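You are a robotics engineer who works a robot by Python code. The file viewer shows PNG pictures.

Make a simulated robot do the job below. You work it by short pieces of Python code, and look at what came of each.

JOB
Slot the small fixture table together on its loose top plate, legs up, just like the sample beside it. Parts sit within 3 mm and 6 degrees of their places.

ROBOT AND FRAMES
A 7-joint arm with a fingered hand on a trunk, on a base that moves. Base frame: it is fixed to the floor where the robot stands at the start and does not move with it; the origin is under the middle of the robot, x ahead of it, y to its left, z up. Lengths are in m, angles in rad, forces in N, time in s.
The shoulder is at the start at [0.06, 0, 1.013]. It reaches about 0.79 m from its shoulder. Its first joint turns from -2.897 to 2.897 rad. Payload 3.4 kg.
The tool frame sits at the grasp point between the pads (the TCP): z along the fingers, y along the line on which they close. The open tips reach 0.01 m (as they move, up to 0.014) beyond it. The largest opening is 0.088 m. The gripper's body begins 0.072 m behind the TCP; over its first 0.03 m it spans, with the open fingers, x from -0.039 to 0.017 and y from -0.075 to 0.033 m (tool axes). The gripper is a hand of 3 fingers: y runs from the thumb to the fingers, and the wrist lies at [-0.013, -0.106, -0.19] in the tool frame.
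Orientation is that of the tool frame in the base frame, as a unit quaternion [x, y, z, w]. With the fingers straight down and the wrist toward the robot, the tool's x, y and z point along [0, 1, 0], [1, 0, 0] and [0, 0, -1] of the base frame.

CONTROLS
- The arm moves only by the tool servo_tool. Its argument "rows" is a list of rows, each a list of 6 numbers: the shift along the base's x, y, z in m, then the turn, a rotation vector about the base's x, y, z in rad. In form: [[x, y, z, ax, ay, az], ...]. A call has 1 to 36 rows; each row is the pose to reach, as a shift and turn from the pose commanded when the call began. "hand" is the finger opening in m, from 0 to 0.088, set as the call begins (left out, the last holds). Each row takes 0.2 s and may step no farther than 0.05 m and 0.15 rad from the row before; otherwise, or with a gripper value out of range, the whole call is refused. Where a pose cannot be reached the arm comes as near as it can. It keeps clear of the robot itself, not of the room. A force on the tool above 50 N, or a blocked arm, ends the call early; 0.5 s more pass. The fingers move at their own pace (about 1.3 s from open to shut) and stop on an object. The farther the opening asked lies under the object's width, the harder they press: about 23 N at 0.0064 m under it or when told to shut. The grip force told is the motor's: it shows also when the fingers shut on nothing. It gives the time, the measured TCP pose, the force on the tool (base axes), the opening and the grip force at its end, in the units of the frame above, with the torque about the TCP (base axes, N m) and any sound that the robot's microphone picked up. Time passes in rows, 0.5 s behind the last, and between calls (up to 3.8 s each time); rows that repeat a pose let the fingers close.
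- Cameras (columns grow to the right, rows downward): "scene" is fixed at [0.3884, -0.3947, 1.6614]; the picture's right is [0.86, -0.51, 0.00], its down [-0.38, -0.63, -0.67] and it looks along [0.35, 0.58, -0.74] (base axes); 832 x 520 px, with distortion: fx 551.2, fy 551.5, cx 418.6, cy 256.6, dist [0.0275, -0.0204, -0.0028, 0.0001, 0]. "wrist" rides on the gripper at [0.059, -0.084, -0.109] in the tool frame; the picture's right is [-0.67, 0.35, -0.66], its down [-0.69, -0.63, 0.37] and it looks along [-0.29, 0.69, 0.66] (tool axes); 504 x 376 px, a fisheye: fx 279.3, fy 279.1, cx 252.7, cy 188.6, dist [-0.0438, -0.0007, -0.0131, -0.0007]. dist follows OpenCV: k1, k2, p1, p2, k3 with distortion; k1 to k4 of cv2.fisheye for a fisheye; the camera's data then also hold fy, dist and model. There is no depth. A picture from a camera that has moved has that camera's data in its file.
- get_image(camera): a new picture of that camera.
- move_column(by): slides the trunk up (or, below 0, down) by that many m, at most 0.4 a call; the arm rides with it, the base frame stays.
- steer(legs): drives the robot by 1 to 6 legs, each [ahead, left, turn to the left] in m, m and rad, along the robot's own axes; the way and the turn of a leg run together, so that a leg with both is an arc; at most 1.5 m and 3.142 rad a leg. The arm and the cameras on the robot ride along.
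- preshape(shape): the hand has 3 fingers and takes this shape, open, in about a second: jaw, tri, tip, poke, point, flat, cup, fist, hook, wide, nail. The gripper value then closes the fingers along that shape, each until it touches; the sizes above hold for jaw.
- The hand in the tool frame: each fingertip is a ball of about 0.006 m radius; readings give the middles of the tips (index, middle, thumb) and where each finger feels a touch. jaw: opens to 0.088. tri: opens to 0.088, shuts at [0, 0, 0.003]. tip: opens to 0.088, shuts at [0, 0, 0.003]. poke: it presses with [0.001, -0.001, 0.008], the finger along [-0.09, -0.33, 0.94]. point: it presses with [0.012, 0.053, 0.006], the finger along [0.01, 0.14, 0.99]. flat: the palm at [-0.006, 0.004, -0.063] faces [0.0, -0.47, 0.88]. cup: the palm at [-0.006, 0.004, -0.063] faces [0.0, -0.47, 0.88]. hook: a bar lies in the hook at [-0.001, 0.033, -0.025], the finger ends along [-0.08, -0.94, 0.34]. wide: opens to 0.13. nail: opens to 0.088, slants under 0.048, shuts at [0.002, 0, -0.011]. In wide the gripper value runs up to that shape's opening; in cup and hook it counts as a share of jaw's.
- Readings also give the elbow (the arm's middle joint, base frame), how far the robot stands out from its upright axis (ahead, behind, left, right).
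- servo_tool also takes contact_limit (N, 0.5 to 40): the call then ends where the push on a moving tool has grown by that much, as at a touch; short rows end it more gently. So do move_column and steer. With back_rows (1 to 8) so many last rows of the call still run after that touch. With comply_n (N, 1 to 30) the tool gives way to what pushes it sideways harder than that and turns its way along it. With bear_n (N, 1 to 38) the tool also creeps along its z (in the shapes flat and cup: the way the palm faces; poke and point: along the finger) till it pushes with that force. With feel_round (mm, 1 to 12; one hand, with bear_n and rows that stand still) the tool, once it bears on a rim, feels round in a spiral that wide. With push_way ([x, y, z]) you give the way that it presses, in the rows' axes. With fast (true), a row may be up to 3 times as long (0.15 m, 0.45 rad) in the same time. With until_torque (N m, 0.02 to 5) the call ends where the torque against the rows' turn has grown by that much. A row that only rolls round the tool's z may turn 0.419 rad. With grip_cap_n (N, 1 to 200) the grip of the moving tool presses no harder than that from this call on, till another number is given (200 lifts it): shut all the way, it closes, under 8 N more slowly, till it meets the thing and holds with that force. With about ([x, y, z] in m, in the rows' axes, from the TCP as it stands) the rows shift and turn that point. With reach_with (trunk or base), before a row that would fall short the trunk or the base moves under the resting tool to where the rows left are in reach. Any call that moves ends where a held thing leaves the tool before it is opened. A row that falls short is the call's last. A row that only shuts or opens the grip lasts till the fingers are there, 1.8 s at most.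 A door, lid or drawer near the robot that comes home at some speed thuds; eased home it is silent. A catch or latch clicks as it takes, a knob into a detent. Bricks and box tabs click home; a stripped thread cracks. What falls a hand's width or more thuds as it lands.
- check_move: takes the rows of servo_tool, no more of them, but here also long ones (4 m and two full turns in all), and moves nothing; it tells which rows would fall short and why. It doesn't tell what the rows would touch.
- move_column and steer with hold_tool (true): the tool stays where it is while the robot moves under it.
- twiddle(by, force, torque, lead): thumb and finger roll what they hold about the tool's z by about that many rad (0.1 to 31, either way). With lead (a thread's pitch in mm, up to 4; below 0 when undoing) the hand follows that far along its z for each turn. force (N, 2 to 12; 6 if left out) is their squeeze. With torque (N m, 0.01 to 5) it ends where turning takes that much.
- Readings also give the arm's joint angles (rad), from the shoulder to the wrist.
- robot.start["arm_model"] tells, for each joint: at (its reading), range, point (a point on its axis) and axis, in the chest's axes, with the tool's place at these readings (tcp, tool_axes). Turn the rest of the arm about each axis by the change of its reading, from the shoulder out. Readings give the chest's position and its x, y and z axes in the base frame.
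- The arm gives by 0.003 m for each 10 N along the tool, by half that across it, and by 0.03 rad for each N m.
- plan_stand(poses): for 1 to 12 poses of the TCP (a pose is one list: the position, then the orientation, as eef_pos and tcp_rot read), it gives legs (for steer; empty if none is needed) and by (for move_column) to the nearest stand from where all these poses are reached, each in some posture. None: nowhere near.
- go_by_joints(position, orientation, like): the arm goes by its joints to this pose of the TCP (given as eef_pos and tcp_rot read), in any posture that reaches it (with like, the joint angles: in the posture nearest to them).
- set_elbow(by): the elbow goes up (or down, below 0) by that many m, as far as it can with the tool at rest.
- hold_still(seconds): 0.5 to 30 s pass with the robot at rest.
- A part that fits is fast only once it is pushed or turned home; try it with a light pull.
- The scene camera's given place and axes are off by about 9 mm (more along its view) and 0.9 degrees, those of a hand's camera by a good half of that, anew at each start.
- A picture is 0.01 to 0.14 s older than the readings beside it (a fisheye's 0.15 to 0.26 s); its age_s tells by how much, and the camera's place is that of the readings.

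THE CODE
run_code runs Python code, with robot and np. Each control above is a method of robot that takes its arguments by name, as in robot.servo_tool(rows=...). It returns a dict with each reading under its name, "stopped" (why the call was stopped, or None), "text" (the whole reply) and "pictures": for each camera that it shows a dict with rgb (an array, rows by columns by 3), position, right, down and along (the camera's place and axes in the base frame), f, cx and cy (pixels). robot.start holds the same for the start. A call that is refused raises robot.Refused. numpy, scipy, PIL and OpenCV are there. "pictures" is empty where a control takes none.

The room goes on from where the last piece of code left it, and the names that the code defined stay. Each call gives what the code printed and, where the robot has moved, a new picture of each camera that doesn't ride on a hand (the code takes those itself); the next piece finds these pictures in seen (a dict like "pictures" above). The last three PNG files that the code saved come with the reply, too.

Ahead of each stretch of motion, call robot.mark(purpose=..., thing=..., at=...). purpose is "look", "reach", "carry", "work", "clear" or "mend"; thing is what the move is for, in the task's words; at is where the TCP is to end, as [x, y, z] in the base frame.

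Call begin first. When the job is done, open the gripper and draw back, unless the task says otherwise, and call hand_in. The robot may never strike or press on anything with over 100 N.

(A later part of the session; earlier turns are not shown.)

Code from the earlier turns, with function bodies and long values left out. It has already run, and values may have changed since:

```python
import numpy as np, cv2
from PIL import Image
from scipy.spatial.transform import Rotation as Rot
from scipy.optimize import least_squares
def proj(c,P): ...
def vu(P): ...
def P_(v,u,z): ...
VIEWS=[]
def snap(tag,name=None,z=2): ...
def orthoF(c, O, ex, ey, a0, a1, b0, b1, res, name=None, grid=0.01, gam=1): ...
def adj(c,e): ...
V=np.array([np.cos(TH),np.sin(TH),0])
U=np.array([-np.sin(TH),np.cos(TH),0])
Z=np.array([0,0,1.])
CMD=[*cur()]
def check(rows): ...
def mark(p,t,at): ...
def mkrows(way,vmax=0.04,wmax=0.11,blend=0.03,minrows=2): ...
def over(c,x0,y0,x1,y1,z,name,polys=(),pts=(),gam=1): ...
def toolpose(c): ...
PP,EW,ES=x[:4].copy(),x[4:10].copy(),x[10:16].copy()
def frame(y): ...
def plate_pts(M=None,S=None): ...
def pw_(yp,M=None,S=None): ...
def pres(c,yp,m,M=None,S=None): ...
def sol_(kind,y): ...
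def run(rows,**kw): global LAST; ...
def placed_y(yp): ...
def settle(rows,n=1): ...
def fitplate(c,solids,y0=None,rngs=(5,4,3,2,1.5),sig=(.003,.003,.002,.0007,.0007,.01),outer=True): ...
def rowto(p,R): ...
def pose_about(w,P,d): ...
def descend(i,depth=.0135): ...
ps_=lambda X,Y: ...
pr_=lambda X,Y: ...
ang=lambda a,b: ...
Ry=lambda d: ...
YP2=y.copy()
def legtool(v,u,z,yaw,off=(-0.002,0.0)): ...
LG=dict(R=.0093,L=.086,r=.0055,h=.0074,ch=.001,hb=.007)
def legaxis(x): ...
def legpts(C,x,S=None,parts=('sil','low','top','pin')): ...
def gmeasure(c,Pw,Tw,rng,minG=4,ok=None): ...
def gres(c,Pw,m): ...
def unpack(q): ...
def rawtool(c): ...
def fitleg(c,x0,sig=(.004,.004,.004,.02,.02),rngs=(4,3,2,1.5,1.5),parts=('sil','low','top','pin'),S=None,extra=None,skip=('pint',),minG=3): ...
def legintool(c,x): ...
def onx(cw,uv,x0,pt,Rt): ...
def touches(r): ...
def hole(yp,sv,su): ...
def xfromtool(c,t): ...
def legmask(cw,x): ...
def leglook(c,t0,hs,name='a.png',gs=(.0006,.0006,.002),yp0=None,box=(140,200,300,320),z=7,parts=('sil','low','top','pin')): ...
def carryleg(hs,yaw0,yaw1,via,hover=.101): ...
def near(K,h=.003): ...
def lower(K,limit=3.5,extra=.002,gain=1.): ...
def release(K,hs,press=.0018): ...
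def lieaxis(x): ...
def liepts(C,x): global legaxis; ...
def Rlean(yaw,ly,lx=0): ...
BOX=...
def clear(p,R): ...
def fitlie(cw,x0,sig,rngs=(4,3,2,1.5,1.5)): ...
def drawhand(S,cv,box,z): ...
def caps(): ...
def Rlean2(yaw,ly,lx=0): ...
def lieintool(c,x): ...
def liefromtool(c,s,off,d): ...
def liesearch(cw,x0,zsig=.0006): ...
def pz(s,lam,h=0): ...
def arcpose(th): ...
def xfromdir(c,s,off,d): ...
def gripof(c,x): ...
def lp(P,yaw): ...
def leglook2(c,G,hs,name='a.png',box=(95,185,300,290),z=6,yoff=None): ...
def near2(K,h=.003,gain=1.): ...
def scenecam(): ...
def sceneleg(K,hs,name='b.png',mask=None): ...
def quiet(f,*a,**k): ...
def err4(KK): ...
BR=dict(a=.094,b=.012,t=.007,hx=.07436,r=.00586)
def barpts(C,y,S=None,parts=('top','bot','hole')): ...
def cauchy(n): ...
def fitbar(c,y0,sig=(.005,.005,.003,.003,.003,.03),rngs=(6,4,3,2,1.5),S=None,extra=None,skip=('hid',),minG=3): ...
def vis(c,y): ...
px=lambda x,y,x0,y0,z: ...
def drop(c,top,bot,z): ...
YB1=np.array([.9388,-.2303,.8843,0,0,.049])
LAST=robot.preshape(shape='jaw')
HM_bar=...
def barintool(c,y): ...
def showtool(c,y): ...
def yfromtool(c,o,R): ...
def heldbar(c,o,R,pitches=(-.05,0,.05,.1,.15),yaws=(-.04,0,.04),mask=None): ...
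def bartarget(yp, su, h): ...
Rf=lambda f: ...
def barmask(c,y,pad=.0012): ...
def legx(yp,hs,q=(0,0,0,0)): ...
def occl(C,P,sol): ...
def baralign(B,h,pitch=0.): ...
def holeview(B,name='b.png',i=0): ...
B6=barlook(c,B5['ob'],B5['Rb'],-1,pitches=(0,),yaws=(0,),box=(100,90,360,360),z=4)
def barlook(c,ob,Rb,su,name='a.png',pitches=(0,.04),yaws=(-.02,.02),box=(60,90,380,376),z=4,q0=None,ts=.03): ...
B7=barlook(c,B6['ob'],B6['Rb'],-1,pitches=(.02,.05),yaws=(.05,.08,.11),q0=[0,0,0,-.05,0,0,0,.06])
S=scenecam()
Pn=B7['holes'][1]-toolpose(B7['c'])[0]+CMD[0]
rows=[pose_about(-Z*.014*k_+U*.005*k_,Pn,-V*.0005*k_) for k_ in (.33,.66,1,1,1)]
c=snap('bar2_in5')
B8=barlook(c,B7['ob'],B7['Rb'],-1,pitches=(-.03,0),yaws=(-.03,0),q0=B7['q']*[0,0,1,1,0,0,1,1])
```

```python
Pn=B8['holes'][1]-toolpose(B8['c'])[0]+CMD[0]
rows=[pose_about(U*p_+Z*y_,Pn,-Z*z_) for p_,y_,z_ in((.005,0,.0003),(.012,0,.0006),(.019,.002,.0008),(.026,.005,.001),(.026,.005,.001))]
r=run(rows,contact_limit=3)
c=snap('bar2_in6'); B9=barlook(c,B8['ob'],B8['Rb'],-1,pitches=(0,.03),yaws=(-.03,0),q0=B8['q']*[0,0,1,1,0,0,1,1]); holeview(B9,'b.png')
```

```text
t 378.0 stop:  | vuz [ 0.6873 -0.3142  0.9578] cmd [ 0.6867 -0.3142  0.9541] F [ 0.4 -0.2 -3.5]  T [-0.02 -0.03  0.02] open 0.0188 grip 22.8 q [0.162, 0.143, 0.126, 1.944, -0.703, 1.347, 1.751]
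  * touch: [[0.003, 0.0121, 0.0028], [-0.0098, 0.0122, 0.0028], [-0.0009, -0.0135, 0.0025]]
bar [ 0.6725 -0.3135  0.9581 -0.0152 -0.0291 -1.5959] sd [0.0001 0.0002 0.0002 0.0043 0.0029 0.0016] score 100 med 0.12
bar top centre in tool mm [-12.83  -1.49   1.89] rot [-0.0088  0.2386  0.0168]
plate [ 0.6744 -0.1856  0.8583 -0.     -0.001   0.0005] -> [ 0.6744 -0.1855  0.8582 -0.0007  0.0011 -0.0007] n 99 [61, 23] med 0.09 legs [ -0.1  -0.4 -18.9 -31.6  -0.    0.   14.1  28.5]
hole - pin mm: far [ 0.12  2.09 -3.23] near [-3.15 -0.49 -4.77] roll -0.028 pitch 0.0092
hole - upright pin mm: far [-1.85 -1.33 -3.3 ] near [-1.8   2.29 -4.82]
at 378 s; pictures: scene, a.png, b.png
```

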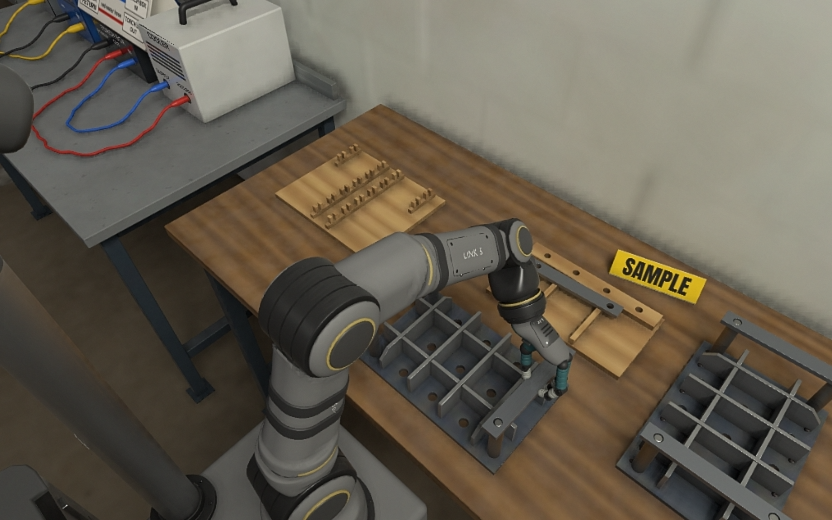

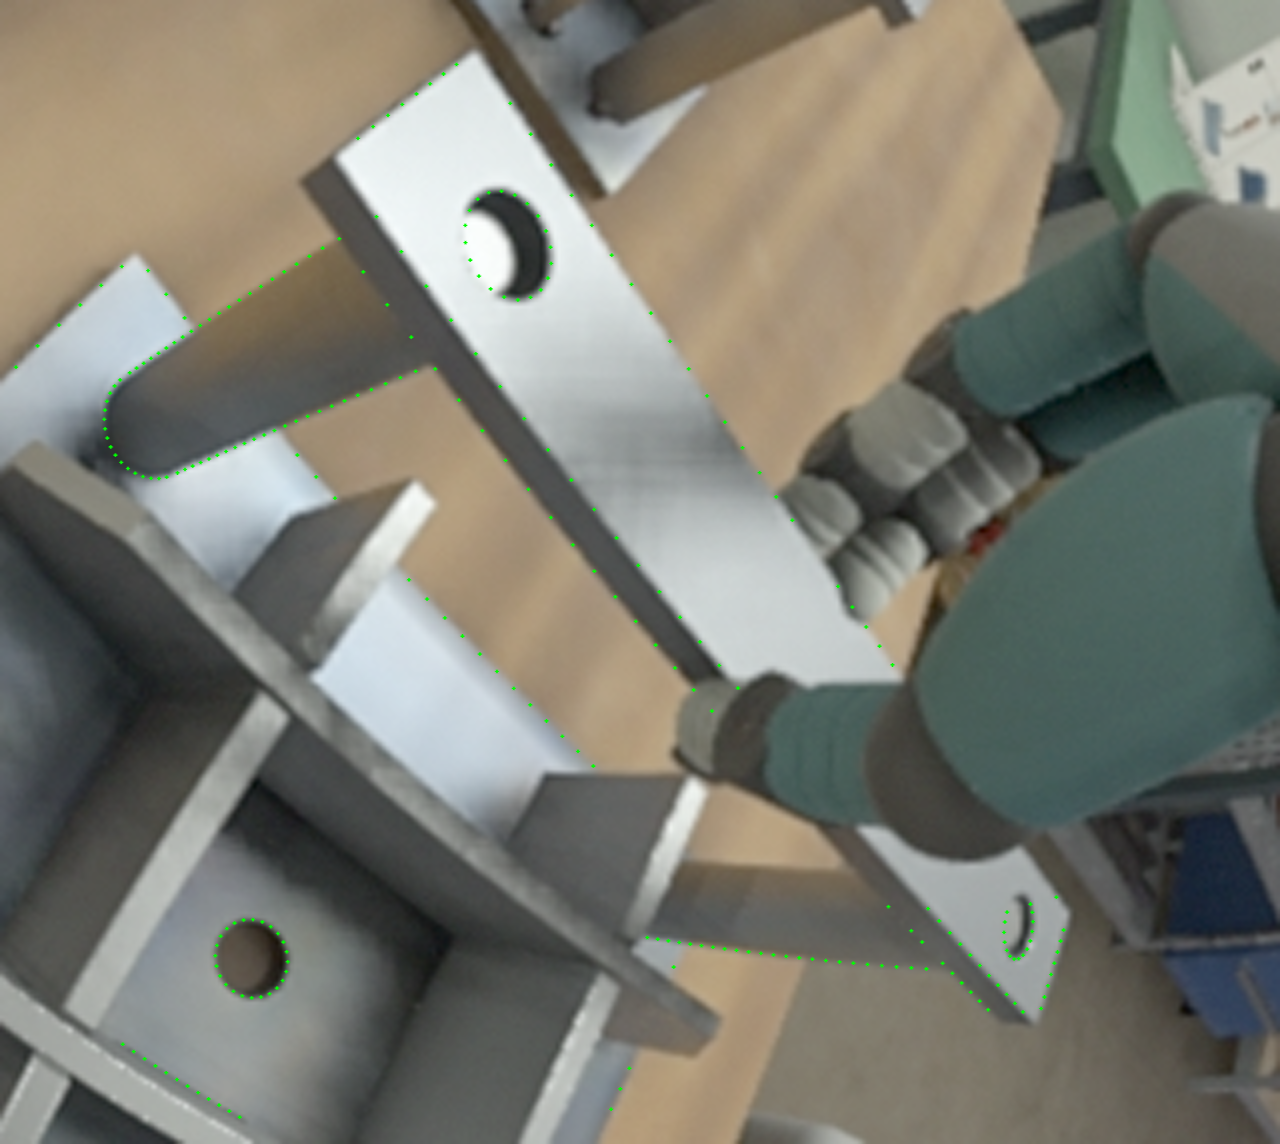

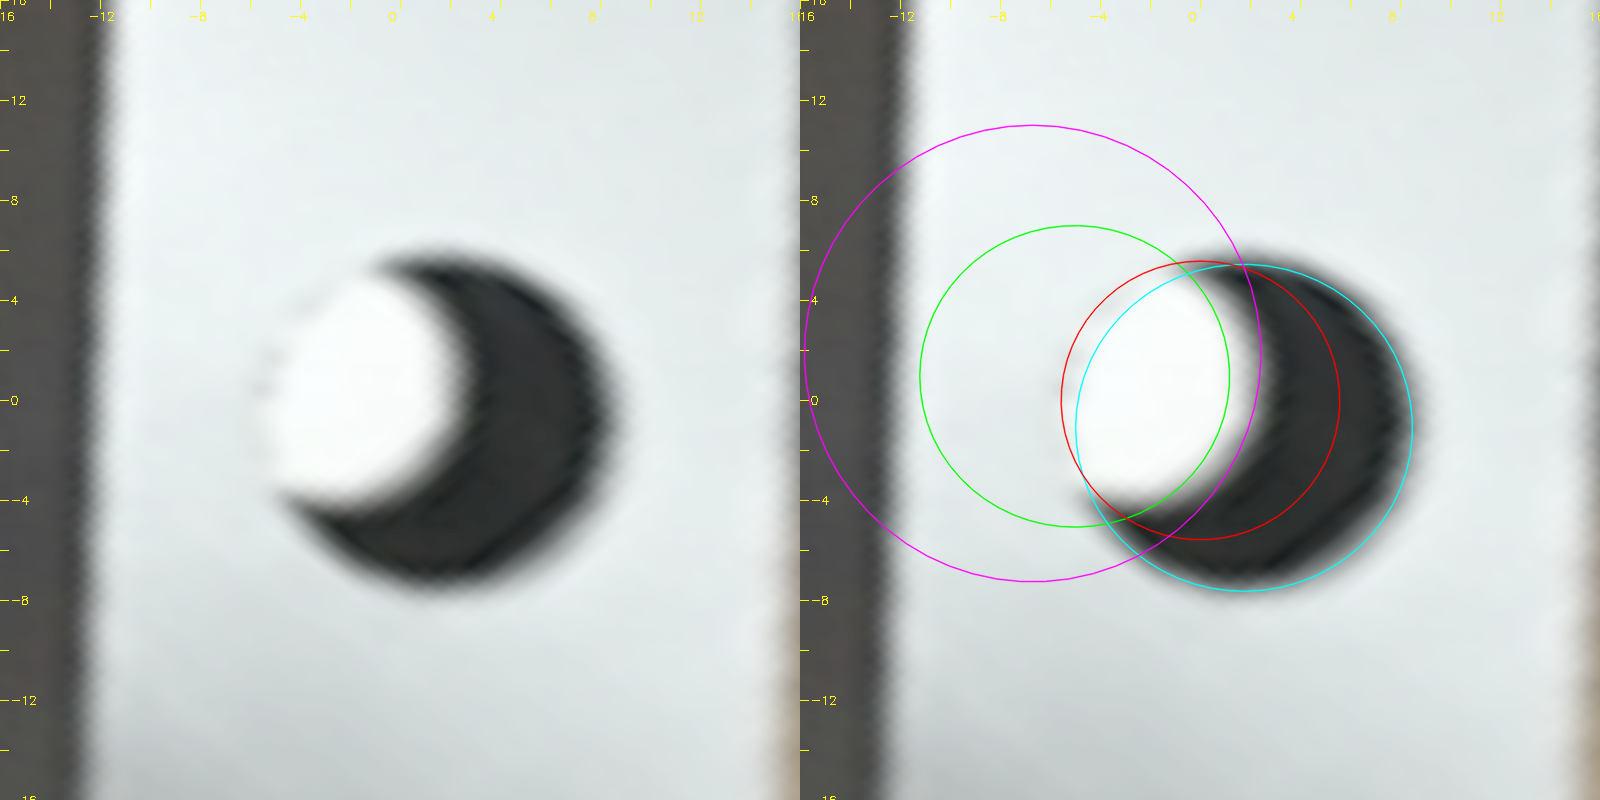

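```python
Pc=frame(B9['y'])[0]-toolpose(B9['c'])[0]+CMD[0]
mark('work','foot bar',CMD[0]-Z*.003)
rows=[pose_about((Z*.022+U*.008)*k_,Pc,V*.0014*k_-Z*z_) for k_,z_ in((.4,.0004),(.8,.001),(1,.002),(1,.003),(1,.004))]
r=run(rows,contact_limit=4.5)
c=snap('bar2_in7'); B10=barlook(c,B9['ob'],B9['Rb'],-1,pitches=(0,.03),yaws=(-.04,0,.04),q0=np.zeros(8)); holeview(B10,'b.png')
```

```text
t 379.8 stop: stopped in row 5: the force on the tool changed by as much as was aske | vuz [ 0.6883 -0.3135  0.9565] cmd [ 0.6867 -0.3142  0.9541] F [-0.1 -0.3  0.4]  T [-0.02  0.01 -0.08] open 0.0177 grip 22.8 q [0.161, 0.154, 0.127, 1.939, -0.709, 1.347, 1.74]
  * touch: [[0.0066, 0.0113, 0.0031], [-0.0097, 0.0133, 0.0032], [-0.0004, -0.0137, 0.0018]]
bar [ 0.674  -0.3139  0.9564  0.0055  0.0012 -1.5367] sd [0.0001 0.0002 0.0002 0.0041 0.0027 0.0015] score 97 med 0.09
bar top centre in tool mm [-12.37  -0.94   1.55] rot [ 0.0198  0.2419 -0.0308]
plate [ 0.6743 -0.1858  0.8583 -0.     -0.001   0.0012] -> [ 0.6743 -0.1858  0.8581 -0.0021 -0.0017  0.    ] n 101 [57, 23] med 0.09 legs [ -0.2  -0.5   2.5  11.9   0.   -0.    8.1 -17.7]
hole - pin mm: far [-0.18  2.38 -5.77] near [-0.87 -0.34 -5.93] roll 0.0042 pitch 0.0028
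hole - upright pin mm: far [-0.16  3.   -5.78] near [-0.08 -2.07 -5.94]
at 380 s; pictures: scene, a.png, b.png
```

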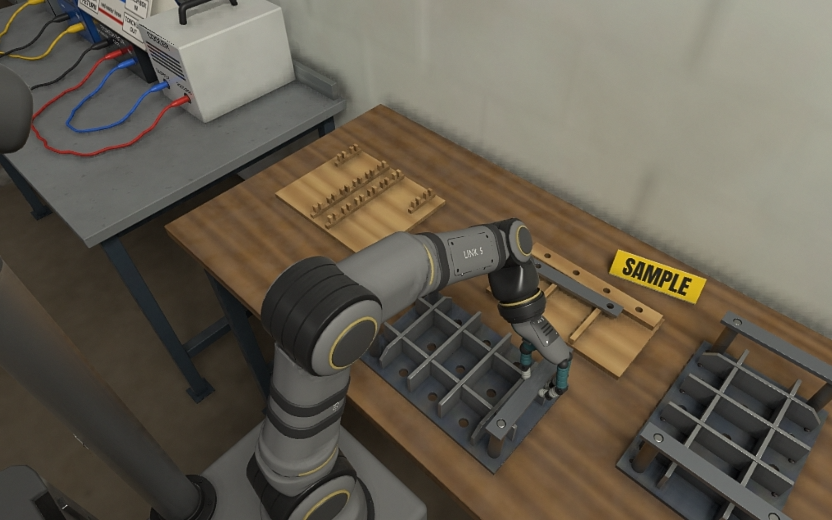

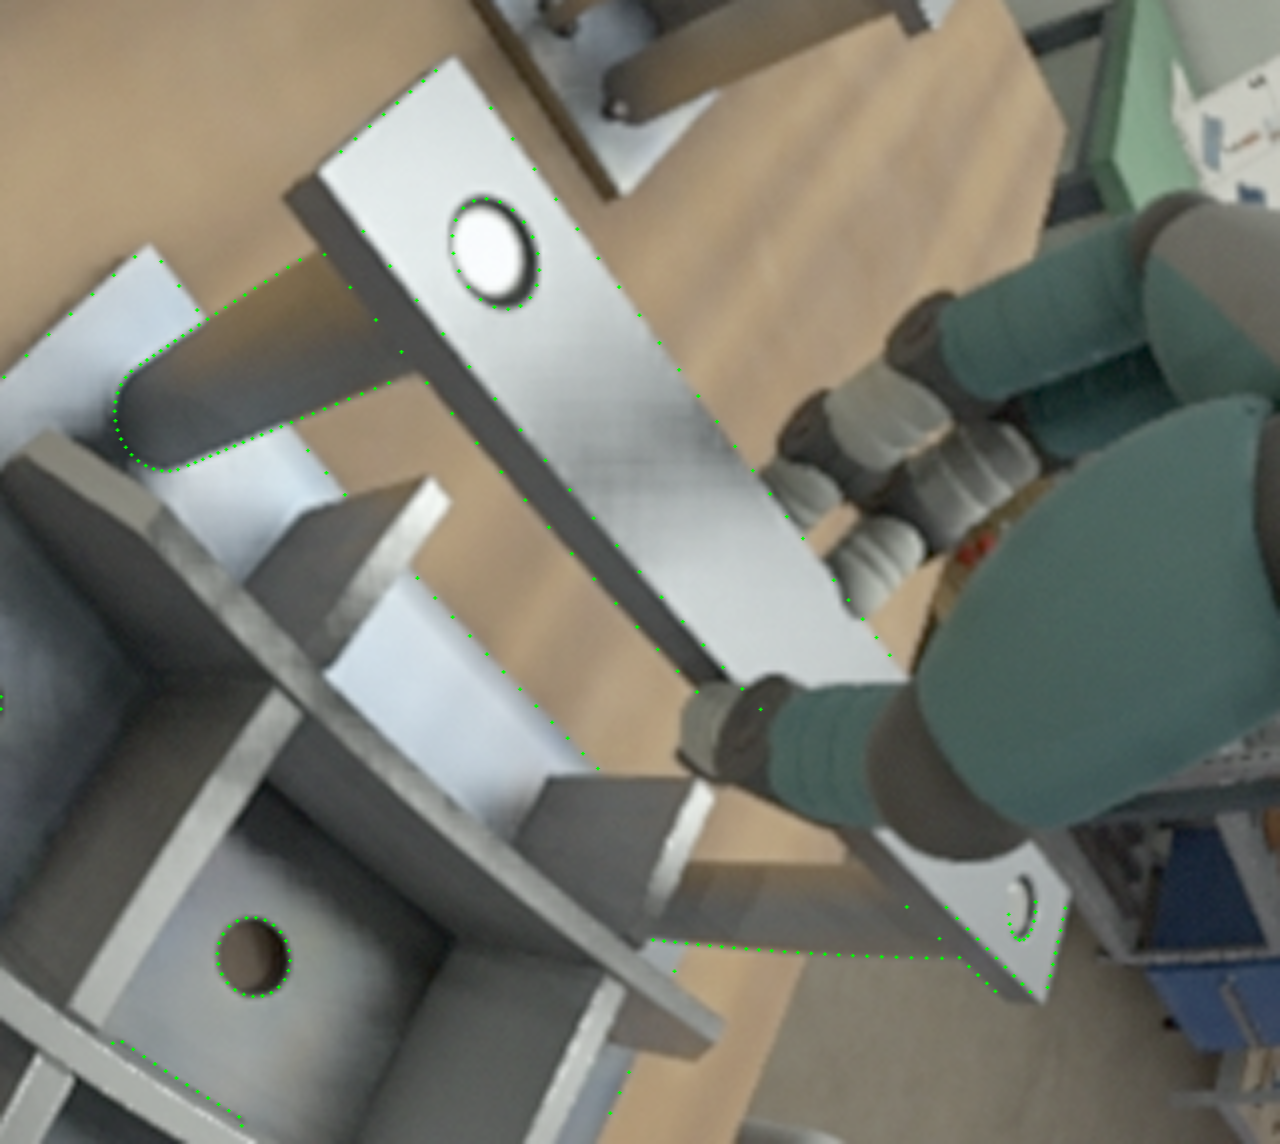

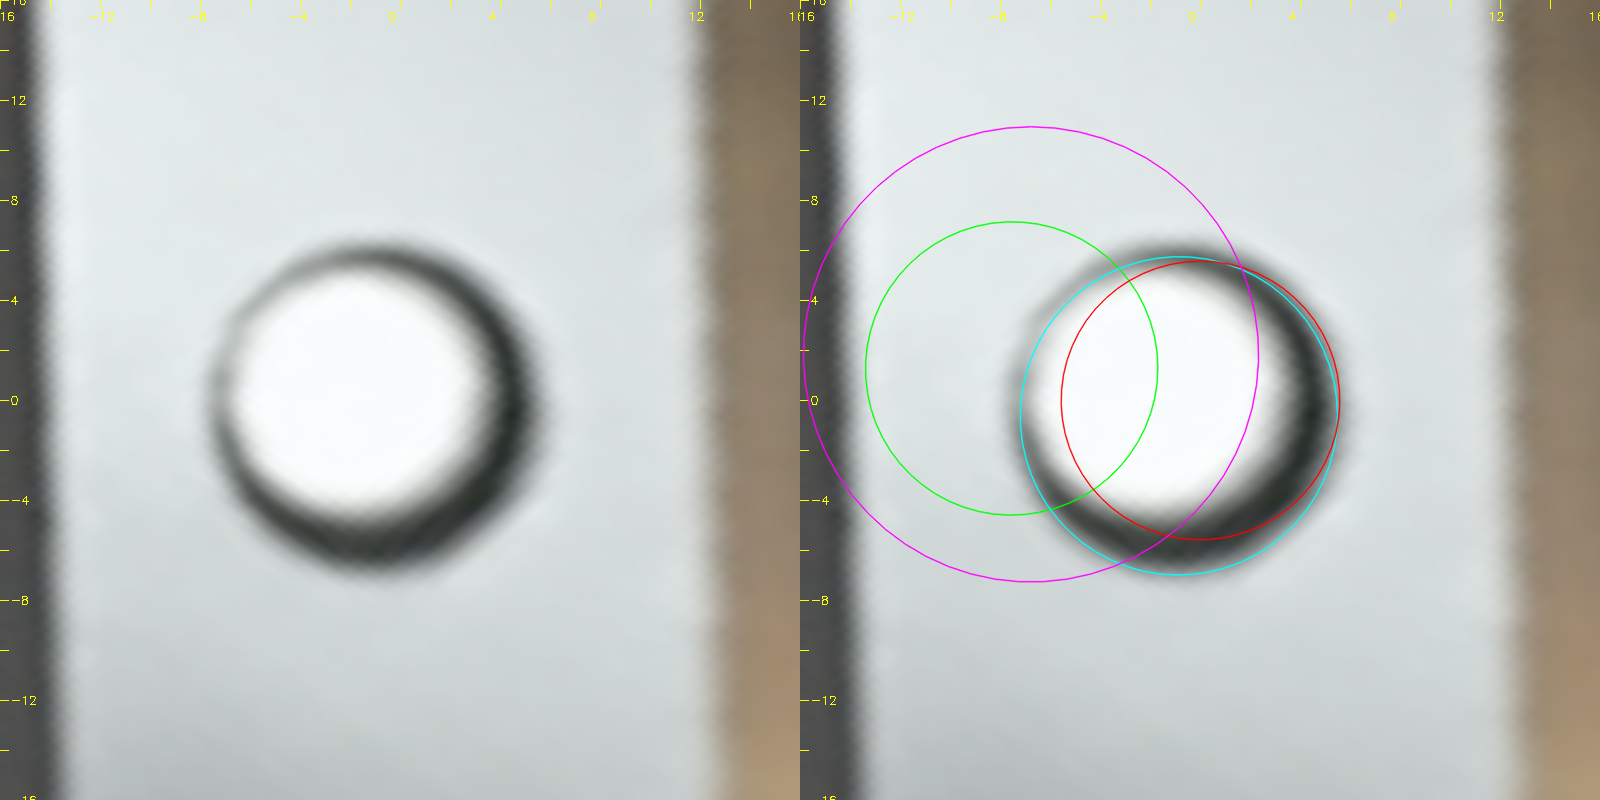

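```python
mark('clear','foot bar',CMD[0]+Z*.04)
r=run([[0]*6],hand=.044); print(r['fingertips'])
c=snap('bar2_open'); B11=barlook(c,B10['ob'],B10['Rb'],-1,pitches=(0,),yaws=(0,.03),q0=np.zeros(8))
# strip holes, relative to bar 1, from earlier views
vs=[VIEWS[i] for i in (94,103,110,111)]+[v for v in VIEWS if v['tag'] in('bar2_hover','bar2_at')]
cs=[dict(adj(v,EW),mask=HM_bar) for v in vs]; ys=[fitbar(c_,YB1)[0] for c_ in cs]
th=np.linspace(0,2*np.pi,24,endpoint=False)
def ringp(y,x):
    O,R=frame(y); return O+np.c_[x[0]+x[3]*np.cos(th),x[1]+x[3]*np.sin(th),x[2]+0*th]@R.T,np.c_[-np.sin(th),np.cos(th),0*th]@R.T
O,R=frame(YB1); x=np.r_[R.T@(P_(.977,-.150,.874)-O),.0059]; use=[1+1,3,4,5]
ims=[over(cs[i],*(np.clip(proj(cs[i],ringp(ys[i],x)[0].mean(0))[0].astype(int)-30,0,[444,316])),*(np.clip(proj(cs[i],ringp(ys[i],x)[0].mean(0))[0].astype(int)-30,0,[444,316])+60),5,None,pts=[ringp(ys[i],x)[0]]) for i in use]
for rng in(6,4,3,2):
    ms=[gmeasure(cs[i],*ringp(ys[i],x),rng,3) for i in use]
    s=least_squares(lambda x:np.concatenate([gres(cs[i],ringp(ys[i],x)[0],m_)/.3 for i,m_ in zip(use,ms)]),x,x_scale=.001,loss='cauchy'); x=s.x
print(np.round(x*1000,2),np.median(abs(s.fun))*.3,[len(m_['idx']) for m_ in ms])
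ims2=[over(cs[i],*(np.clip(proj(cs[i],ringp(ys[i],x)[0].mean(0))[0].astype(int)-30,0,[444,316])),*(np.clip(proj(cs[i],ringp(ys[i],x)[0].mean(0))[0].astype(int)-30,0,[444,316])+60),5,None,pts=[ringp(ys[i],x)[0]]) for i in use]
Image.fromarray(np.r_[np.concatenate(ims,1),np.concatenate(ims2,1)]).save('b.png')
O,R=frame(ys[2]); orthoF(cs[2],O+R[:,2]*x[2],-R[:,0],-R[:,1],-.1,.06,-.03,.06,.00014,'c.png',gam=.6)
```

```text
t 381.2 stop:  | vuz [ 0.6879 -0.3121  0.9533] cmd [ 0.6867 -0.3142  0.9541] F [-0.  -0.2  0.6] mean T [-0.01  0.01  0.03] open 0.0425 grip 0.1 q [0.159, 0.15, 0.127, 1.948, -0.712, 1.34, 1.74]
[[0.0049, 0.0284, 0.0034], [-0.009, 0.0275, 0.0041], [-0.0003, -0.0289, 0.0023]]
bar [ 0.6755 -0.314   0.956   0.0047  0.0003 -1.5661] sd [0.0001 0.0002 0.0002 0.0041 0.0026 0.0018] score 98 med 0.10
bar top centre in tool mm [-12.65  -0.14   0.93] rot [0.0234 0.241  0.006 ]
plate [ 0.6763 -0.1856  0.8584 -0.     -0.001   0.0001] -> [ 0.6763 -0.1856  0.8583 -0.0016 -0.0014 -0.0009] n 100 [59, 23] med 0.1 legs [ -0.2  -0.5  -5.  -15.6   0.   -0.    0.4  -0.9]
hole - pin mm: far [ 0.13  2.64 -6.16] near [-0.59 -0.08 -6.38] roll 0.0032 pitch 0.0028
hole - upright pin mm: far [-0.53  0.64 -6.18] near [-0.54 -0.2  -6.38]
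[ 77.75 -42.97  -9.71   6.32] 0.09739048549998765 [24, 24, 24, 24]
at 381 s; pictures: scene, a.png, b.png, c.png
```

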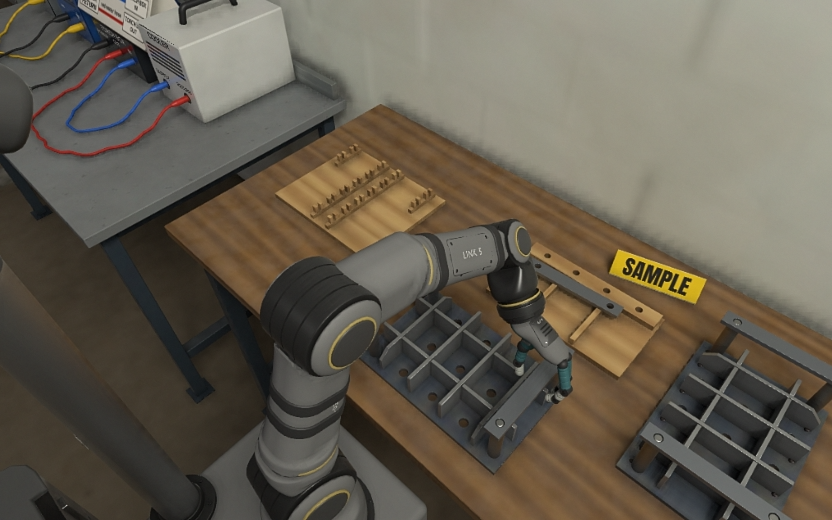

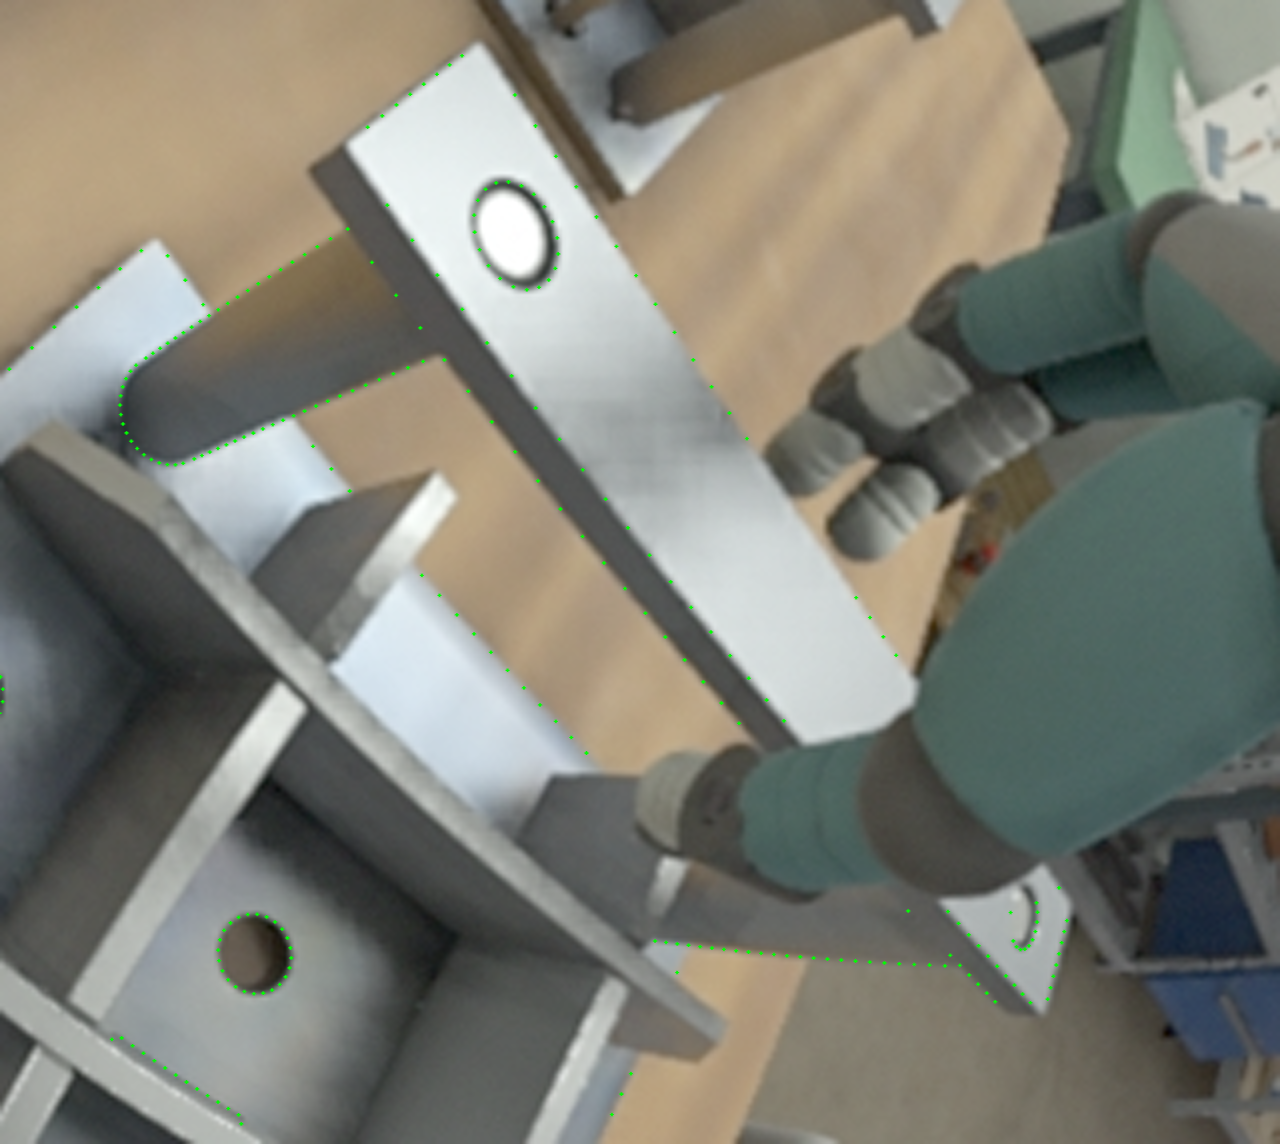

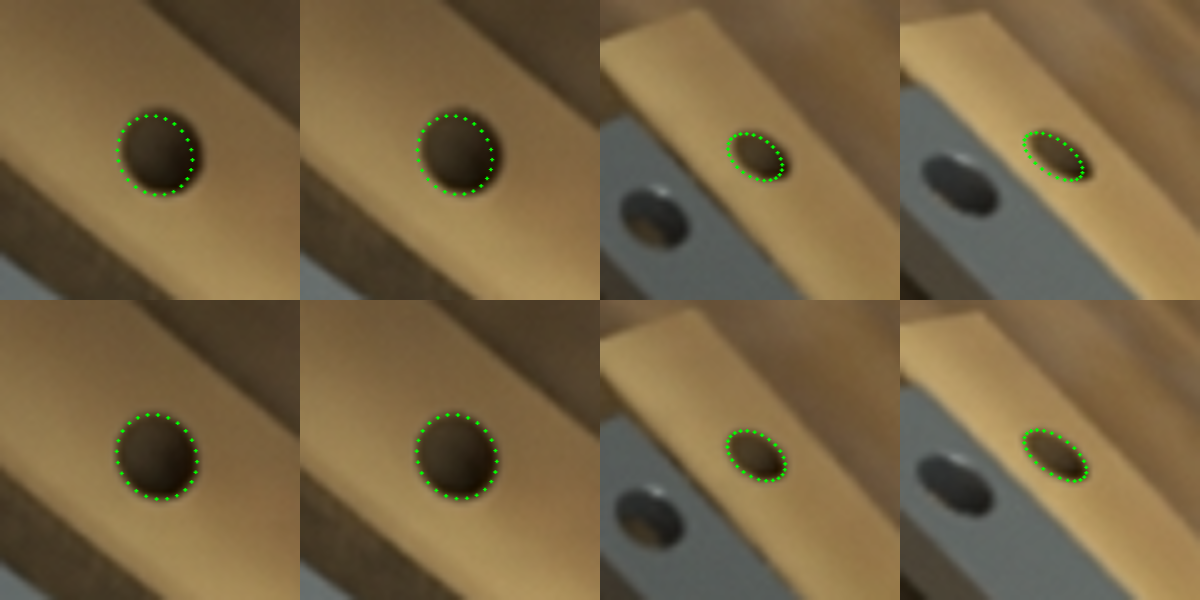

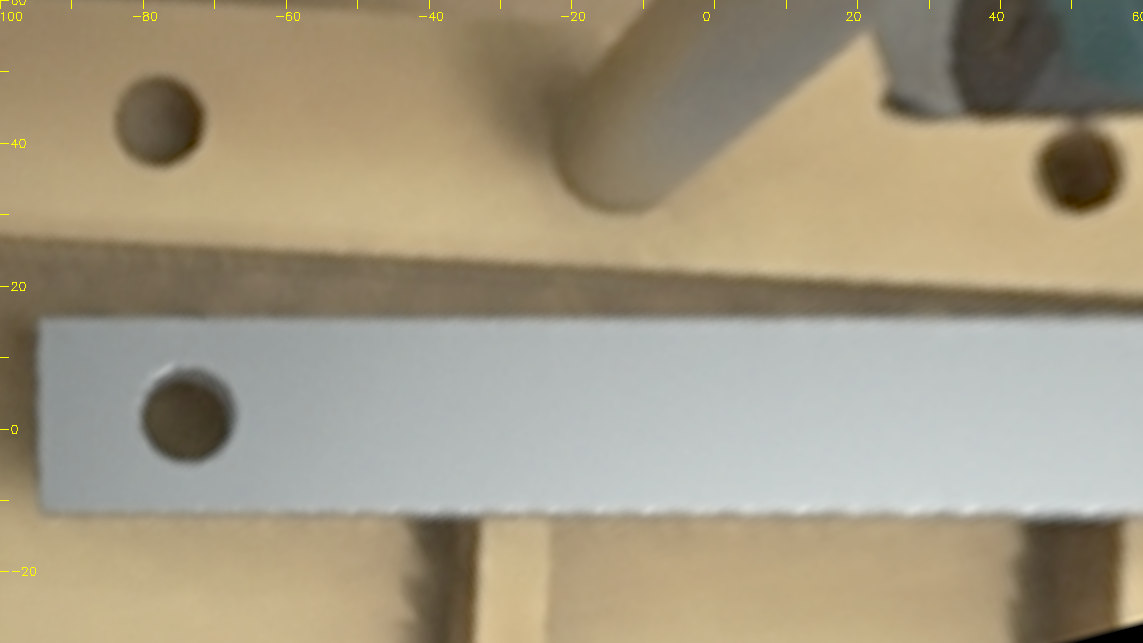

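```python
BOX['barR']=([.581,-.324,.947],[.771,-.298,.957]); BOX.pop('bar2',None)
pm,Rm=toolpose(c); print(vu(pm),Rot.from_matrix(Rm@CMD[1].T).as_rotvec())
CMD[0]=np.array(LAST['eef_pos'])+Z*.0005; CMD[1]=Rot.from_quat(LAST['tcp_rot']).as_matrix()
O1,R1=frame(YB1); yaw1=np.degrees(YB1[5]); pg1=O1+R1[:,1]*.0015+Z*.0
way=[(CMD[0]+Z*.042+V*.004,CMD[1]),(pg1+Z*.105-V*.04,Rlean2(-8,0)),(pg1+Z*.035,Ry(yaw1))]
rows=settle(mkrows(way,vmax=.04,wmax=.135,blend=.03),2); print(len(rows))
for r_ in rows:
    p=CMD[0]+r_[:3]; R=Rot.from_rotvec(r_[3:]).as_matrix()@CMD[1]; cl=clear(p,R); k=min(cl,key=cl.get); print(np.round(vu(p),3),k,round(cl[k],4))
cl=clear(pg1,Ry(yaw1)); print({k:round(v,4) for k,v in cl.items() if v<.05})
_=check(np.r_[rows,[rowto(pg1,Ry(yaw1))]])
```

```text
[ 0.688 -0.314  0.954] [-0.0071  0.0061  0.0242]
18
[ 0.689 -0.312  0.966] barR 0.0028
[ 0.696 -0.31   0.989] barR 0.0226
[ 0.715 -0.303  0.995] barR 0.0279
[ 0.733 -0.296  0.994] barR 0.0273
[ 0.751 -0.288  0.994] barR 0.0265
[ 0.769 -0.281  0.993] barR 0.0268
[ 0.787 -0.274  0.993] barR 0.0367
[ 0.806 -0.267  0.992] barR 0.0528
[ 0.824 -0.26   0.992] barR 0.0632
[ 0.842 -0.252  0.991] barR 0.0758
[ 0.86  -0.245  0.99 ] barR 0.09
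[ 0.878 -0.238  0.989] bar1 0.096
[ 0.898 -0.232  0.98 ] bar1 0.0851
[ 0.919 -0.23   0.952] bar1 0.0569
[ 0.931 -0.23   0.93 ] bar1 0.0352
[ 0.937 -0.23   0.919] bar1 0.0243
[ 0.937 -0.23   0.919] bar1 0.0243
[ 0.937 -0.23   0.919] bar1 0.0243
{'board': np.float64(0.0133), 'strip': np.float64(-0.0005), 'table': np.float64(0.023), 'bar1': np.float64(-0.0067)}
check: every row is in reach | fingertips at the last pose, as now bent (base frame): [[0.99, 0.036, 0.881], [0.995, 0.023, 0.881], [0.938, 0.014, 0.883]]
at 381 s; pictures: scene
```

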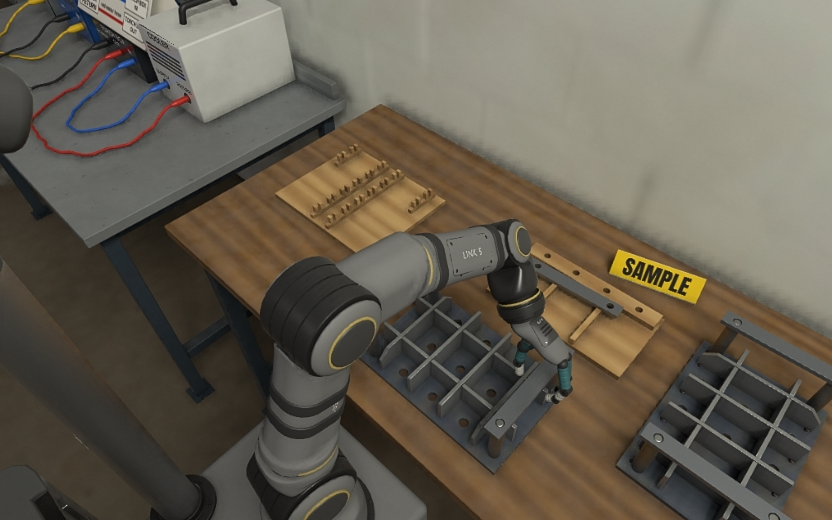

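```python
mark('clear','foot bar',CMD[0]+Z*.04)
rows=settle(mkrows(way,vmax=.04,wmax=.135,blend=.03),2)
mark('reach','foot bar',pg1)
r=run(rows); print(r['elbow'],r['fingertips'])
c=snap('bar1_hover','w.png',2)
HM_bar44=[[(247,200),(275,172),(300,152),(345,133),(504,150),(504,376),(430,376),(385,270),(345,298),(316,316),(280,315),(255,318),(214,300),(216,277),(232,271),(256,272),(283,260),(288,240),(266,234)]]
cw=dict(adj(c,EW),mask=HM_bar); y,sd,m,med=fitbar(cw,YB1); print(np.round(y,4),np.round(sd,4),med); showtool(c,y)
P,T,Kk=barpts(cw['position'],y); _=over(cw,70,110,360,376,4,'a.png',pts=[P[m['idx']]],gam=.6)
```

```text
t 385.0 stop:  | vuz [ 0.936  -0.2313  0.9191] cmd [ 0.9373 -0.2304  0.9193] F [ 0.3 -0.2 -0.1] mean T [-0.01 -0.01  0.01] open 0.0435 grip 0.0 q [0.431, 0.644, 0.435, 1.396, -0.29, 0.513, 0.017]
[0.5828, -0.1075, 1.2016] [[0.0049, 0.0284, 0.0034], [-0.009, 0.0275, 0.0041], [-0.0003, -0.0289, 0.0023]]
[ 0.9387 -0.2296  0.8829  0.0016 -0.0031  0.0509] [0.0001 0.0001 0.0002 0.0021 0.0026 0.0014] 0.11074305561152444
bar top centre in tool mm [ 1.28  2.47 37.13] rot [-0.0017  0.0035 -0.006 ]
at 385 s; pictures: scene, w.png, a.png
```

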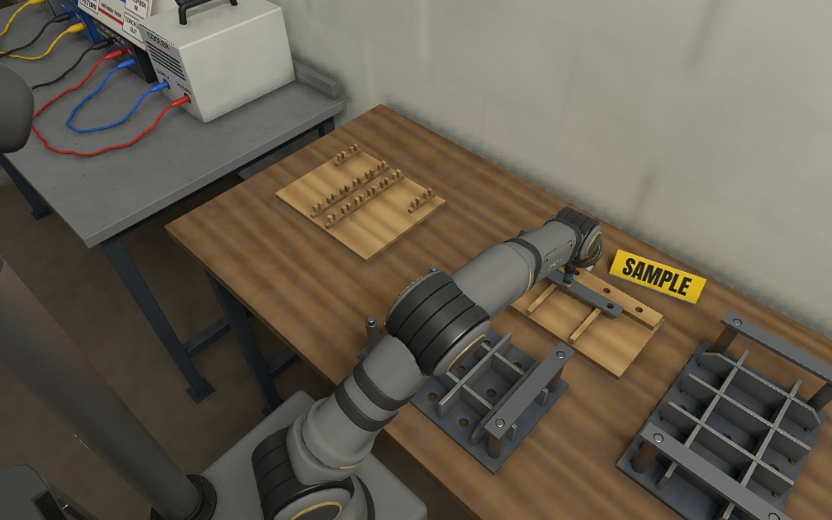

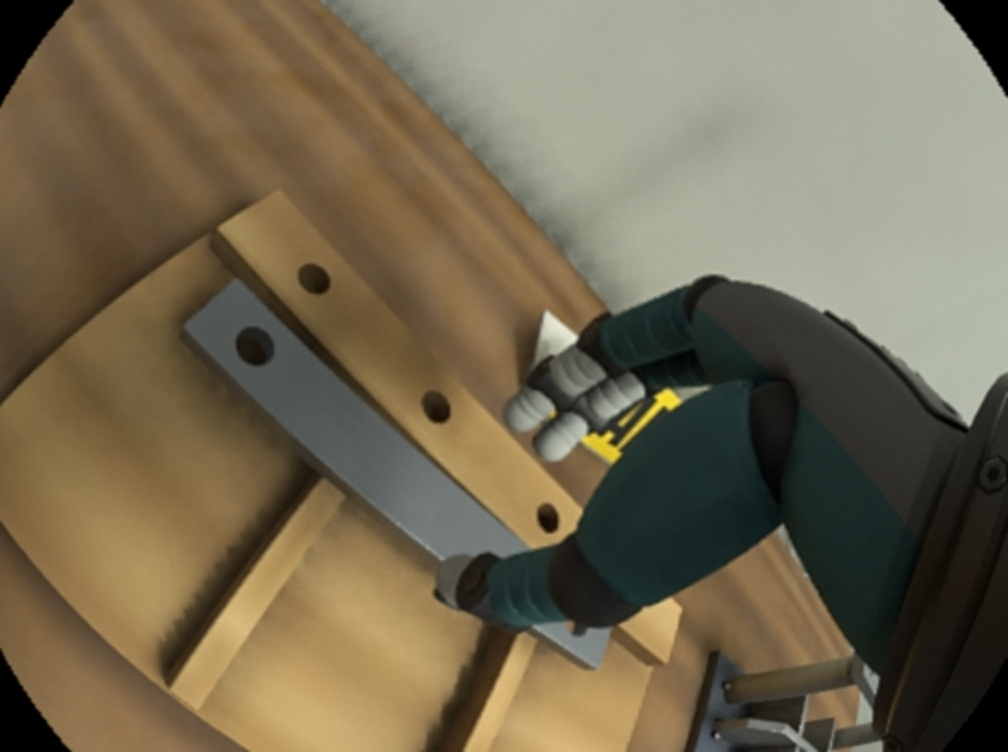

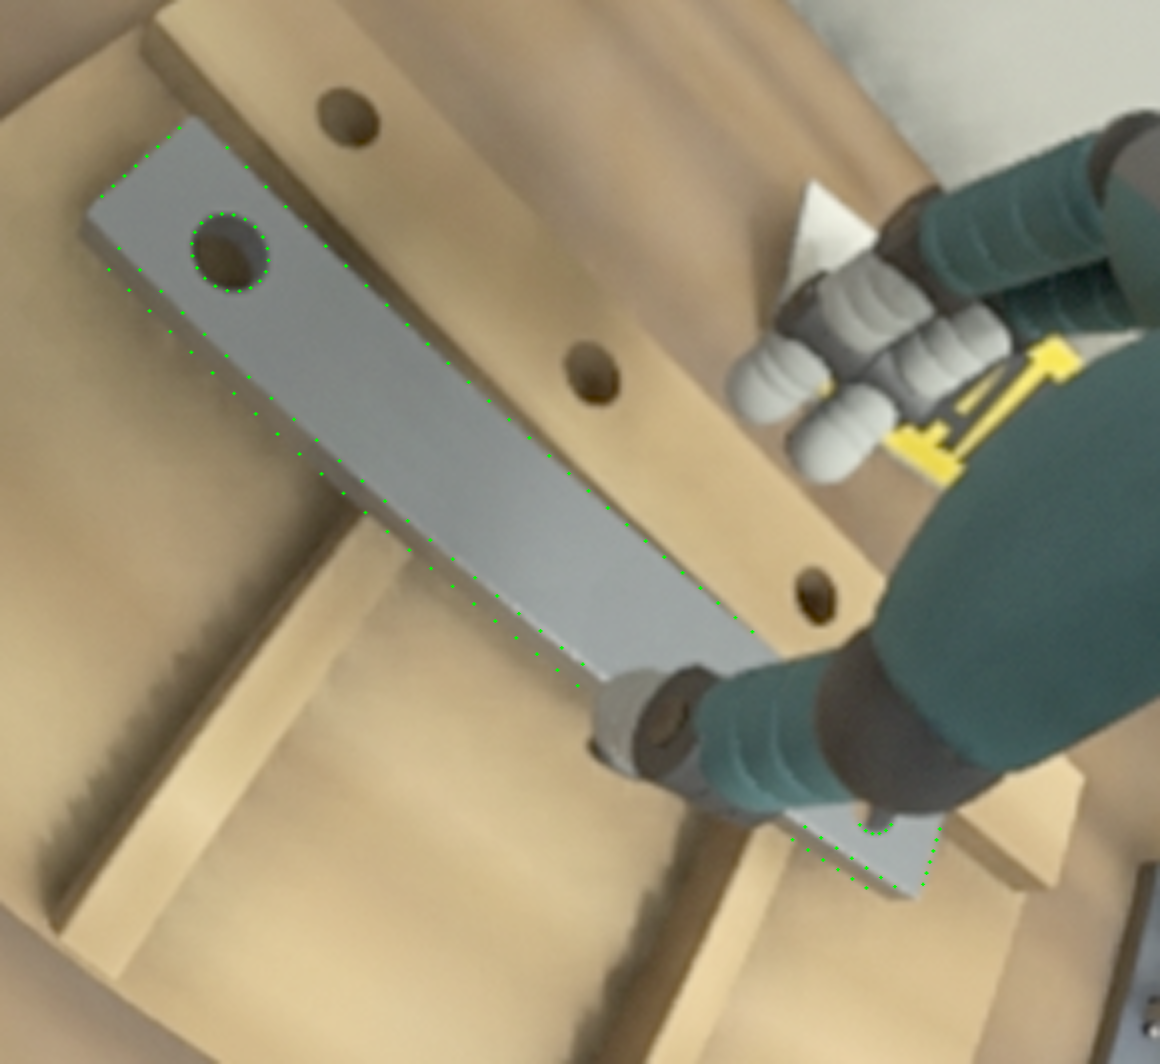

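```python
o,R=barintool(c,y); pt,Rt=toolpose(c); d=Rt@(o-[-.0015,.0015,.0008]); w_=Z*.004; print(vu(d))
rows=np.array([[*(d*[f_,f_,k_]),*(w_*f_)] for f_,k_ in((.3,.15),(.7,.4),(1,.65),(1,.83),(1,.94),(1,1),(1,1))])
r=run(rows,hand=.037,contact_limit=3); print(r['fingertips'])
c=snap('bar1_at'); cw=dict(adj(c,EW),mask=HM_bar); y,sd,m,med=fitbar(cw,YB1); print(np.round(y,4),np.round(sd,4),med); showtool(c,y)
P,T,Kk=barpts(cw['position'],y); _=over(cw,70,90,370,360,4,'a.png',pts=[P[m['idx']]],gam=.6)
```

```text
[ 0.0009  0.0028 -0.0363]
t 387.0 stop:  | vuz [ 0.9382 -0.2282  0.8846] cmd [ 0.9382 -0.2276  0.883 ] F [-0.2 -0.4  0.5]  T [-0.03 -0.02  0.01] open 0.0365 grip 0.0 q [0.407, 0.698, 0.403, 1.424, -0.311, 0.428, 0.03]
  * touch: [[0.008, 0.0257, 0.0105], -, -]
[[0.0046, 0.025, 0.0039], [-0.009, 0.0246, 0.0026], [-0.0008, -0.0256, 0.0029]]
[ 0.937  -0.2289  0.8832  0.0016 -0.0017  0.0487] [0.0001 0.0001 0.0001 0.0017 0.0025 0.0014] 0.13656685097670884
bar top centre in tool mm [-1.5  -0.19  1.49] rot [0.0001 0.0007 0.004 ]
at 387 s; pictures: scene, a.png
```

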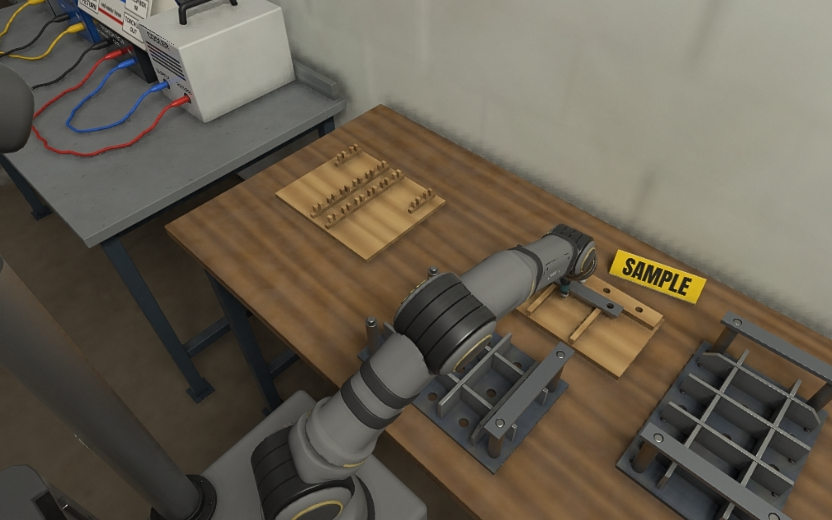

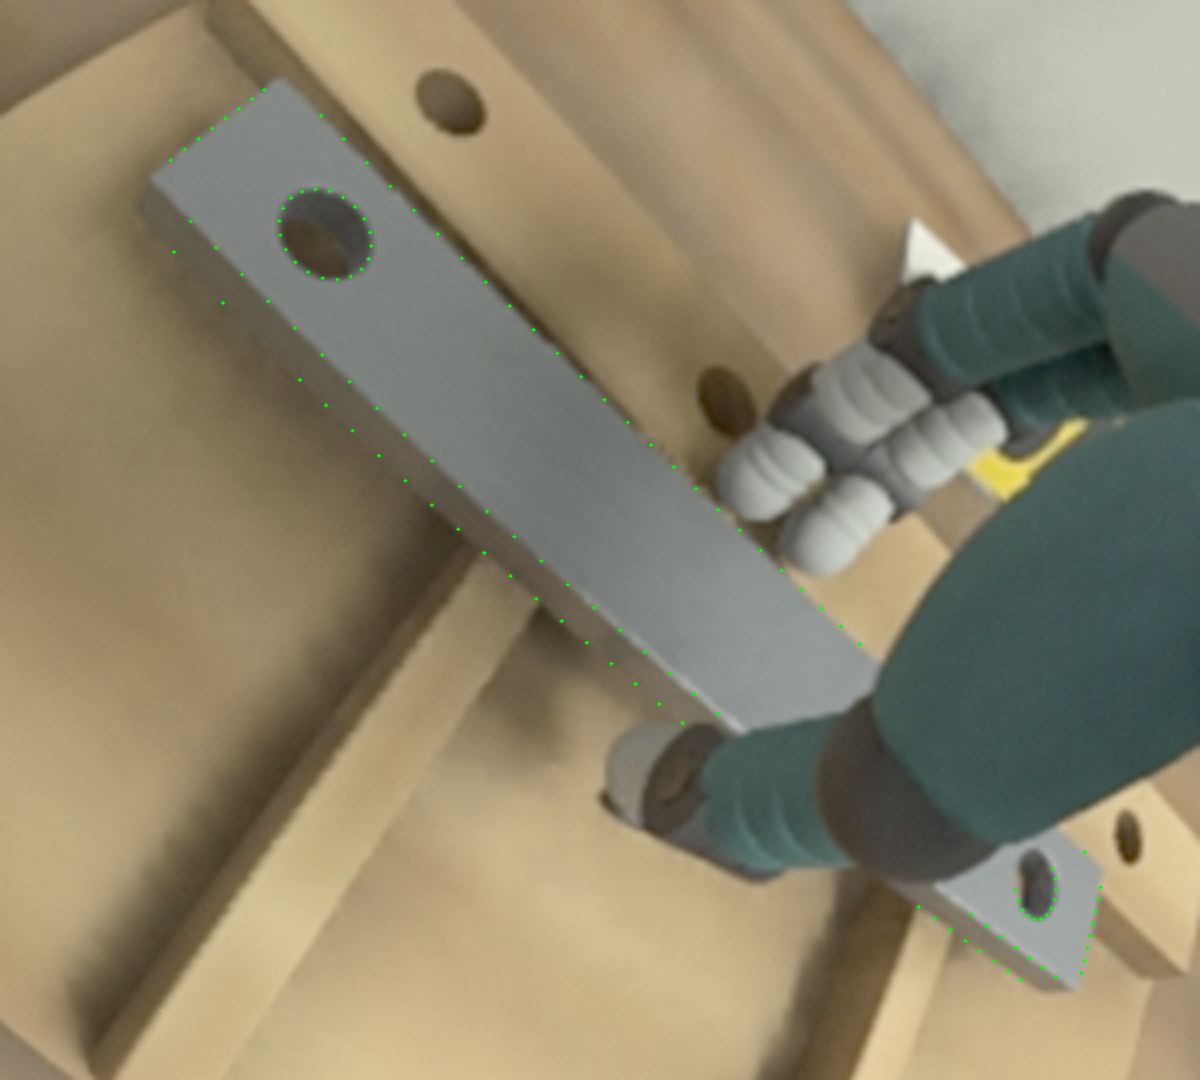

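```python
ey=Rt[:,1].copy(); ey[2]=0
rows=[[*(-ey*a_-Z*z_),0,0,0] for a_,z_ in((.0015,-.0003),(.004,0),(.006,.0006),(.0065,.0016),(.0065,.0019),(.0065,.0019))]
r=run(rows,hand=.031,contact_limit=5); print(r['fingertips'])
c=snap('bar1_at2'); cw=dict(adj(c,EW),mask=HM_bar); y0=y.copy(); y0[0]-=.003; y,sd,m,med=fitbar(cw,y0,rngs=(8,6,4,3,2,1.5)); print(np.round(y,4),np.round(sd,4),med); showtool(c,y)
P,T,Kk=barpts(cw['position'],y); _=over(cw,70,90,370,360,4,'a.png',pts=[P[m['idx']]],gam=.6)
```

```text
t 388.8 stop:  | vuz [ 0.9324 -0.2308  0.8824] cmd [ 0.9317 -0.2279  0.8811] F [ 0.7 -0.6 -0.1]  T [-0.01  0.    0.  ] open 0.0308 grip 0.1 q [0.417, 0.679, 0.403, 1.466, -0.307, 0.407, 0.028]
  * touch: [[0.0048, 0.0164, 0.0028], [-0.0102, 0.0167, 0.0035], -]
[[0.0045, 0.0216, 0.0027], [-0.0098, 0.022, 0.004], [0.0002, -0.0231, 0.0025]]
[ 0.935  -0.2296  0.8847  0.0009 -0.0029  0.0618] [0.0001 0.0001 0.0001 0.0017 0.0026 0.0016] 0.15383104470225978
bar top centre in tool mm [-1.22  3.18 -2.62] rot [-0.0012  0.0007 -0.0099]
at 389 s; pictures: scene, a.png
```

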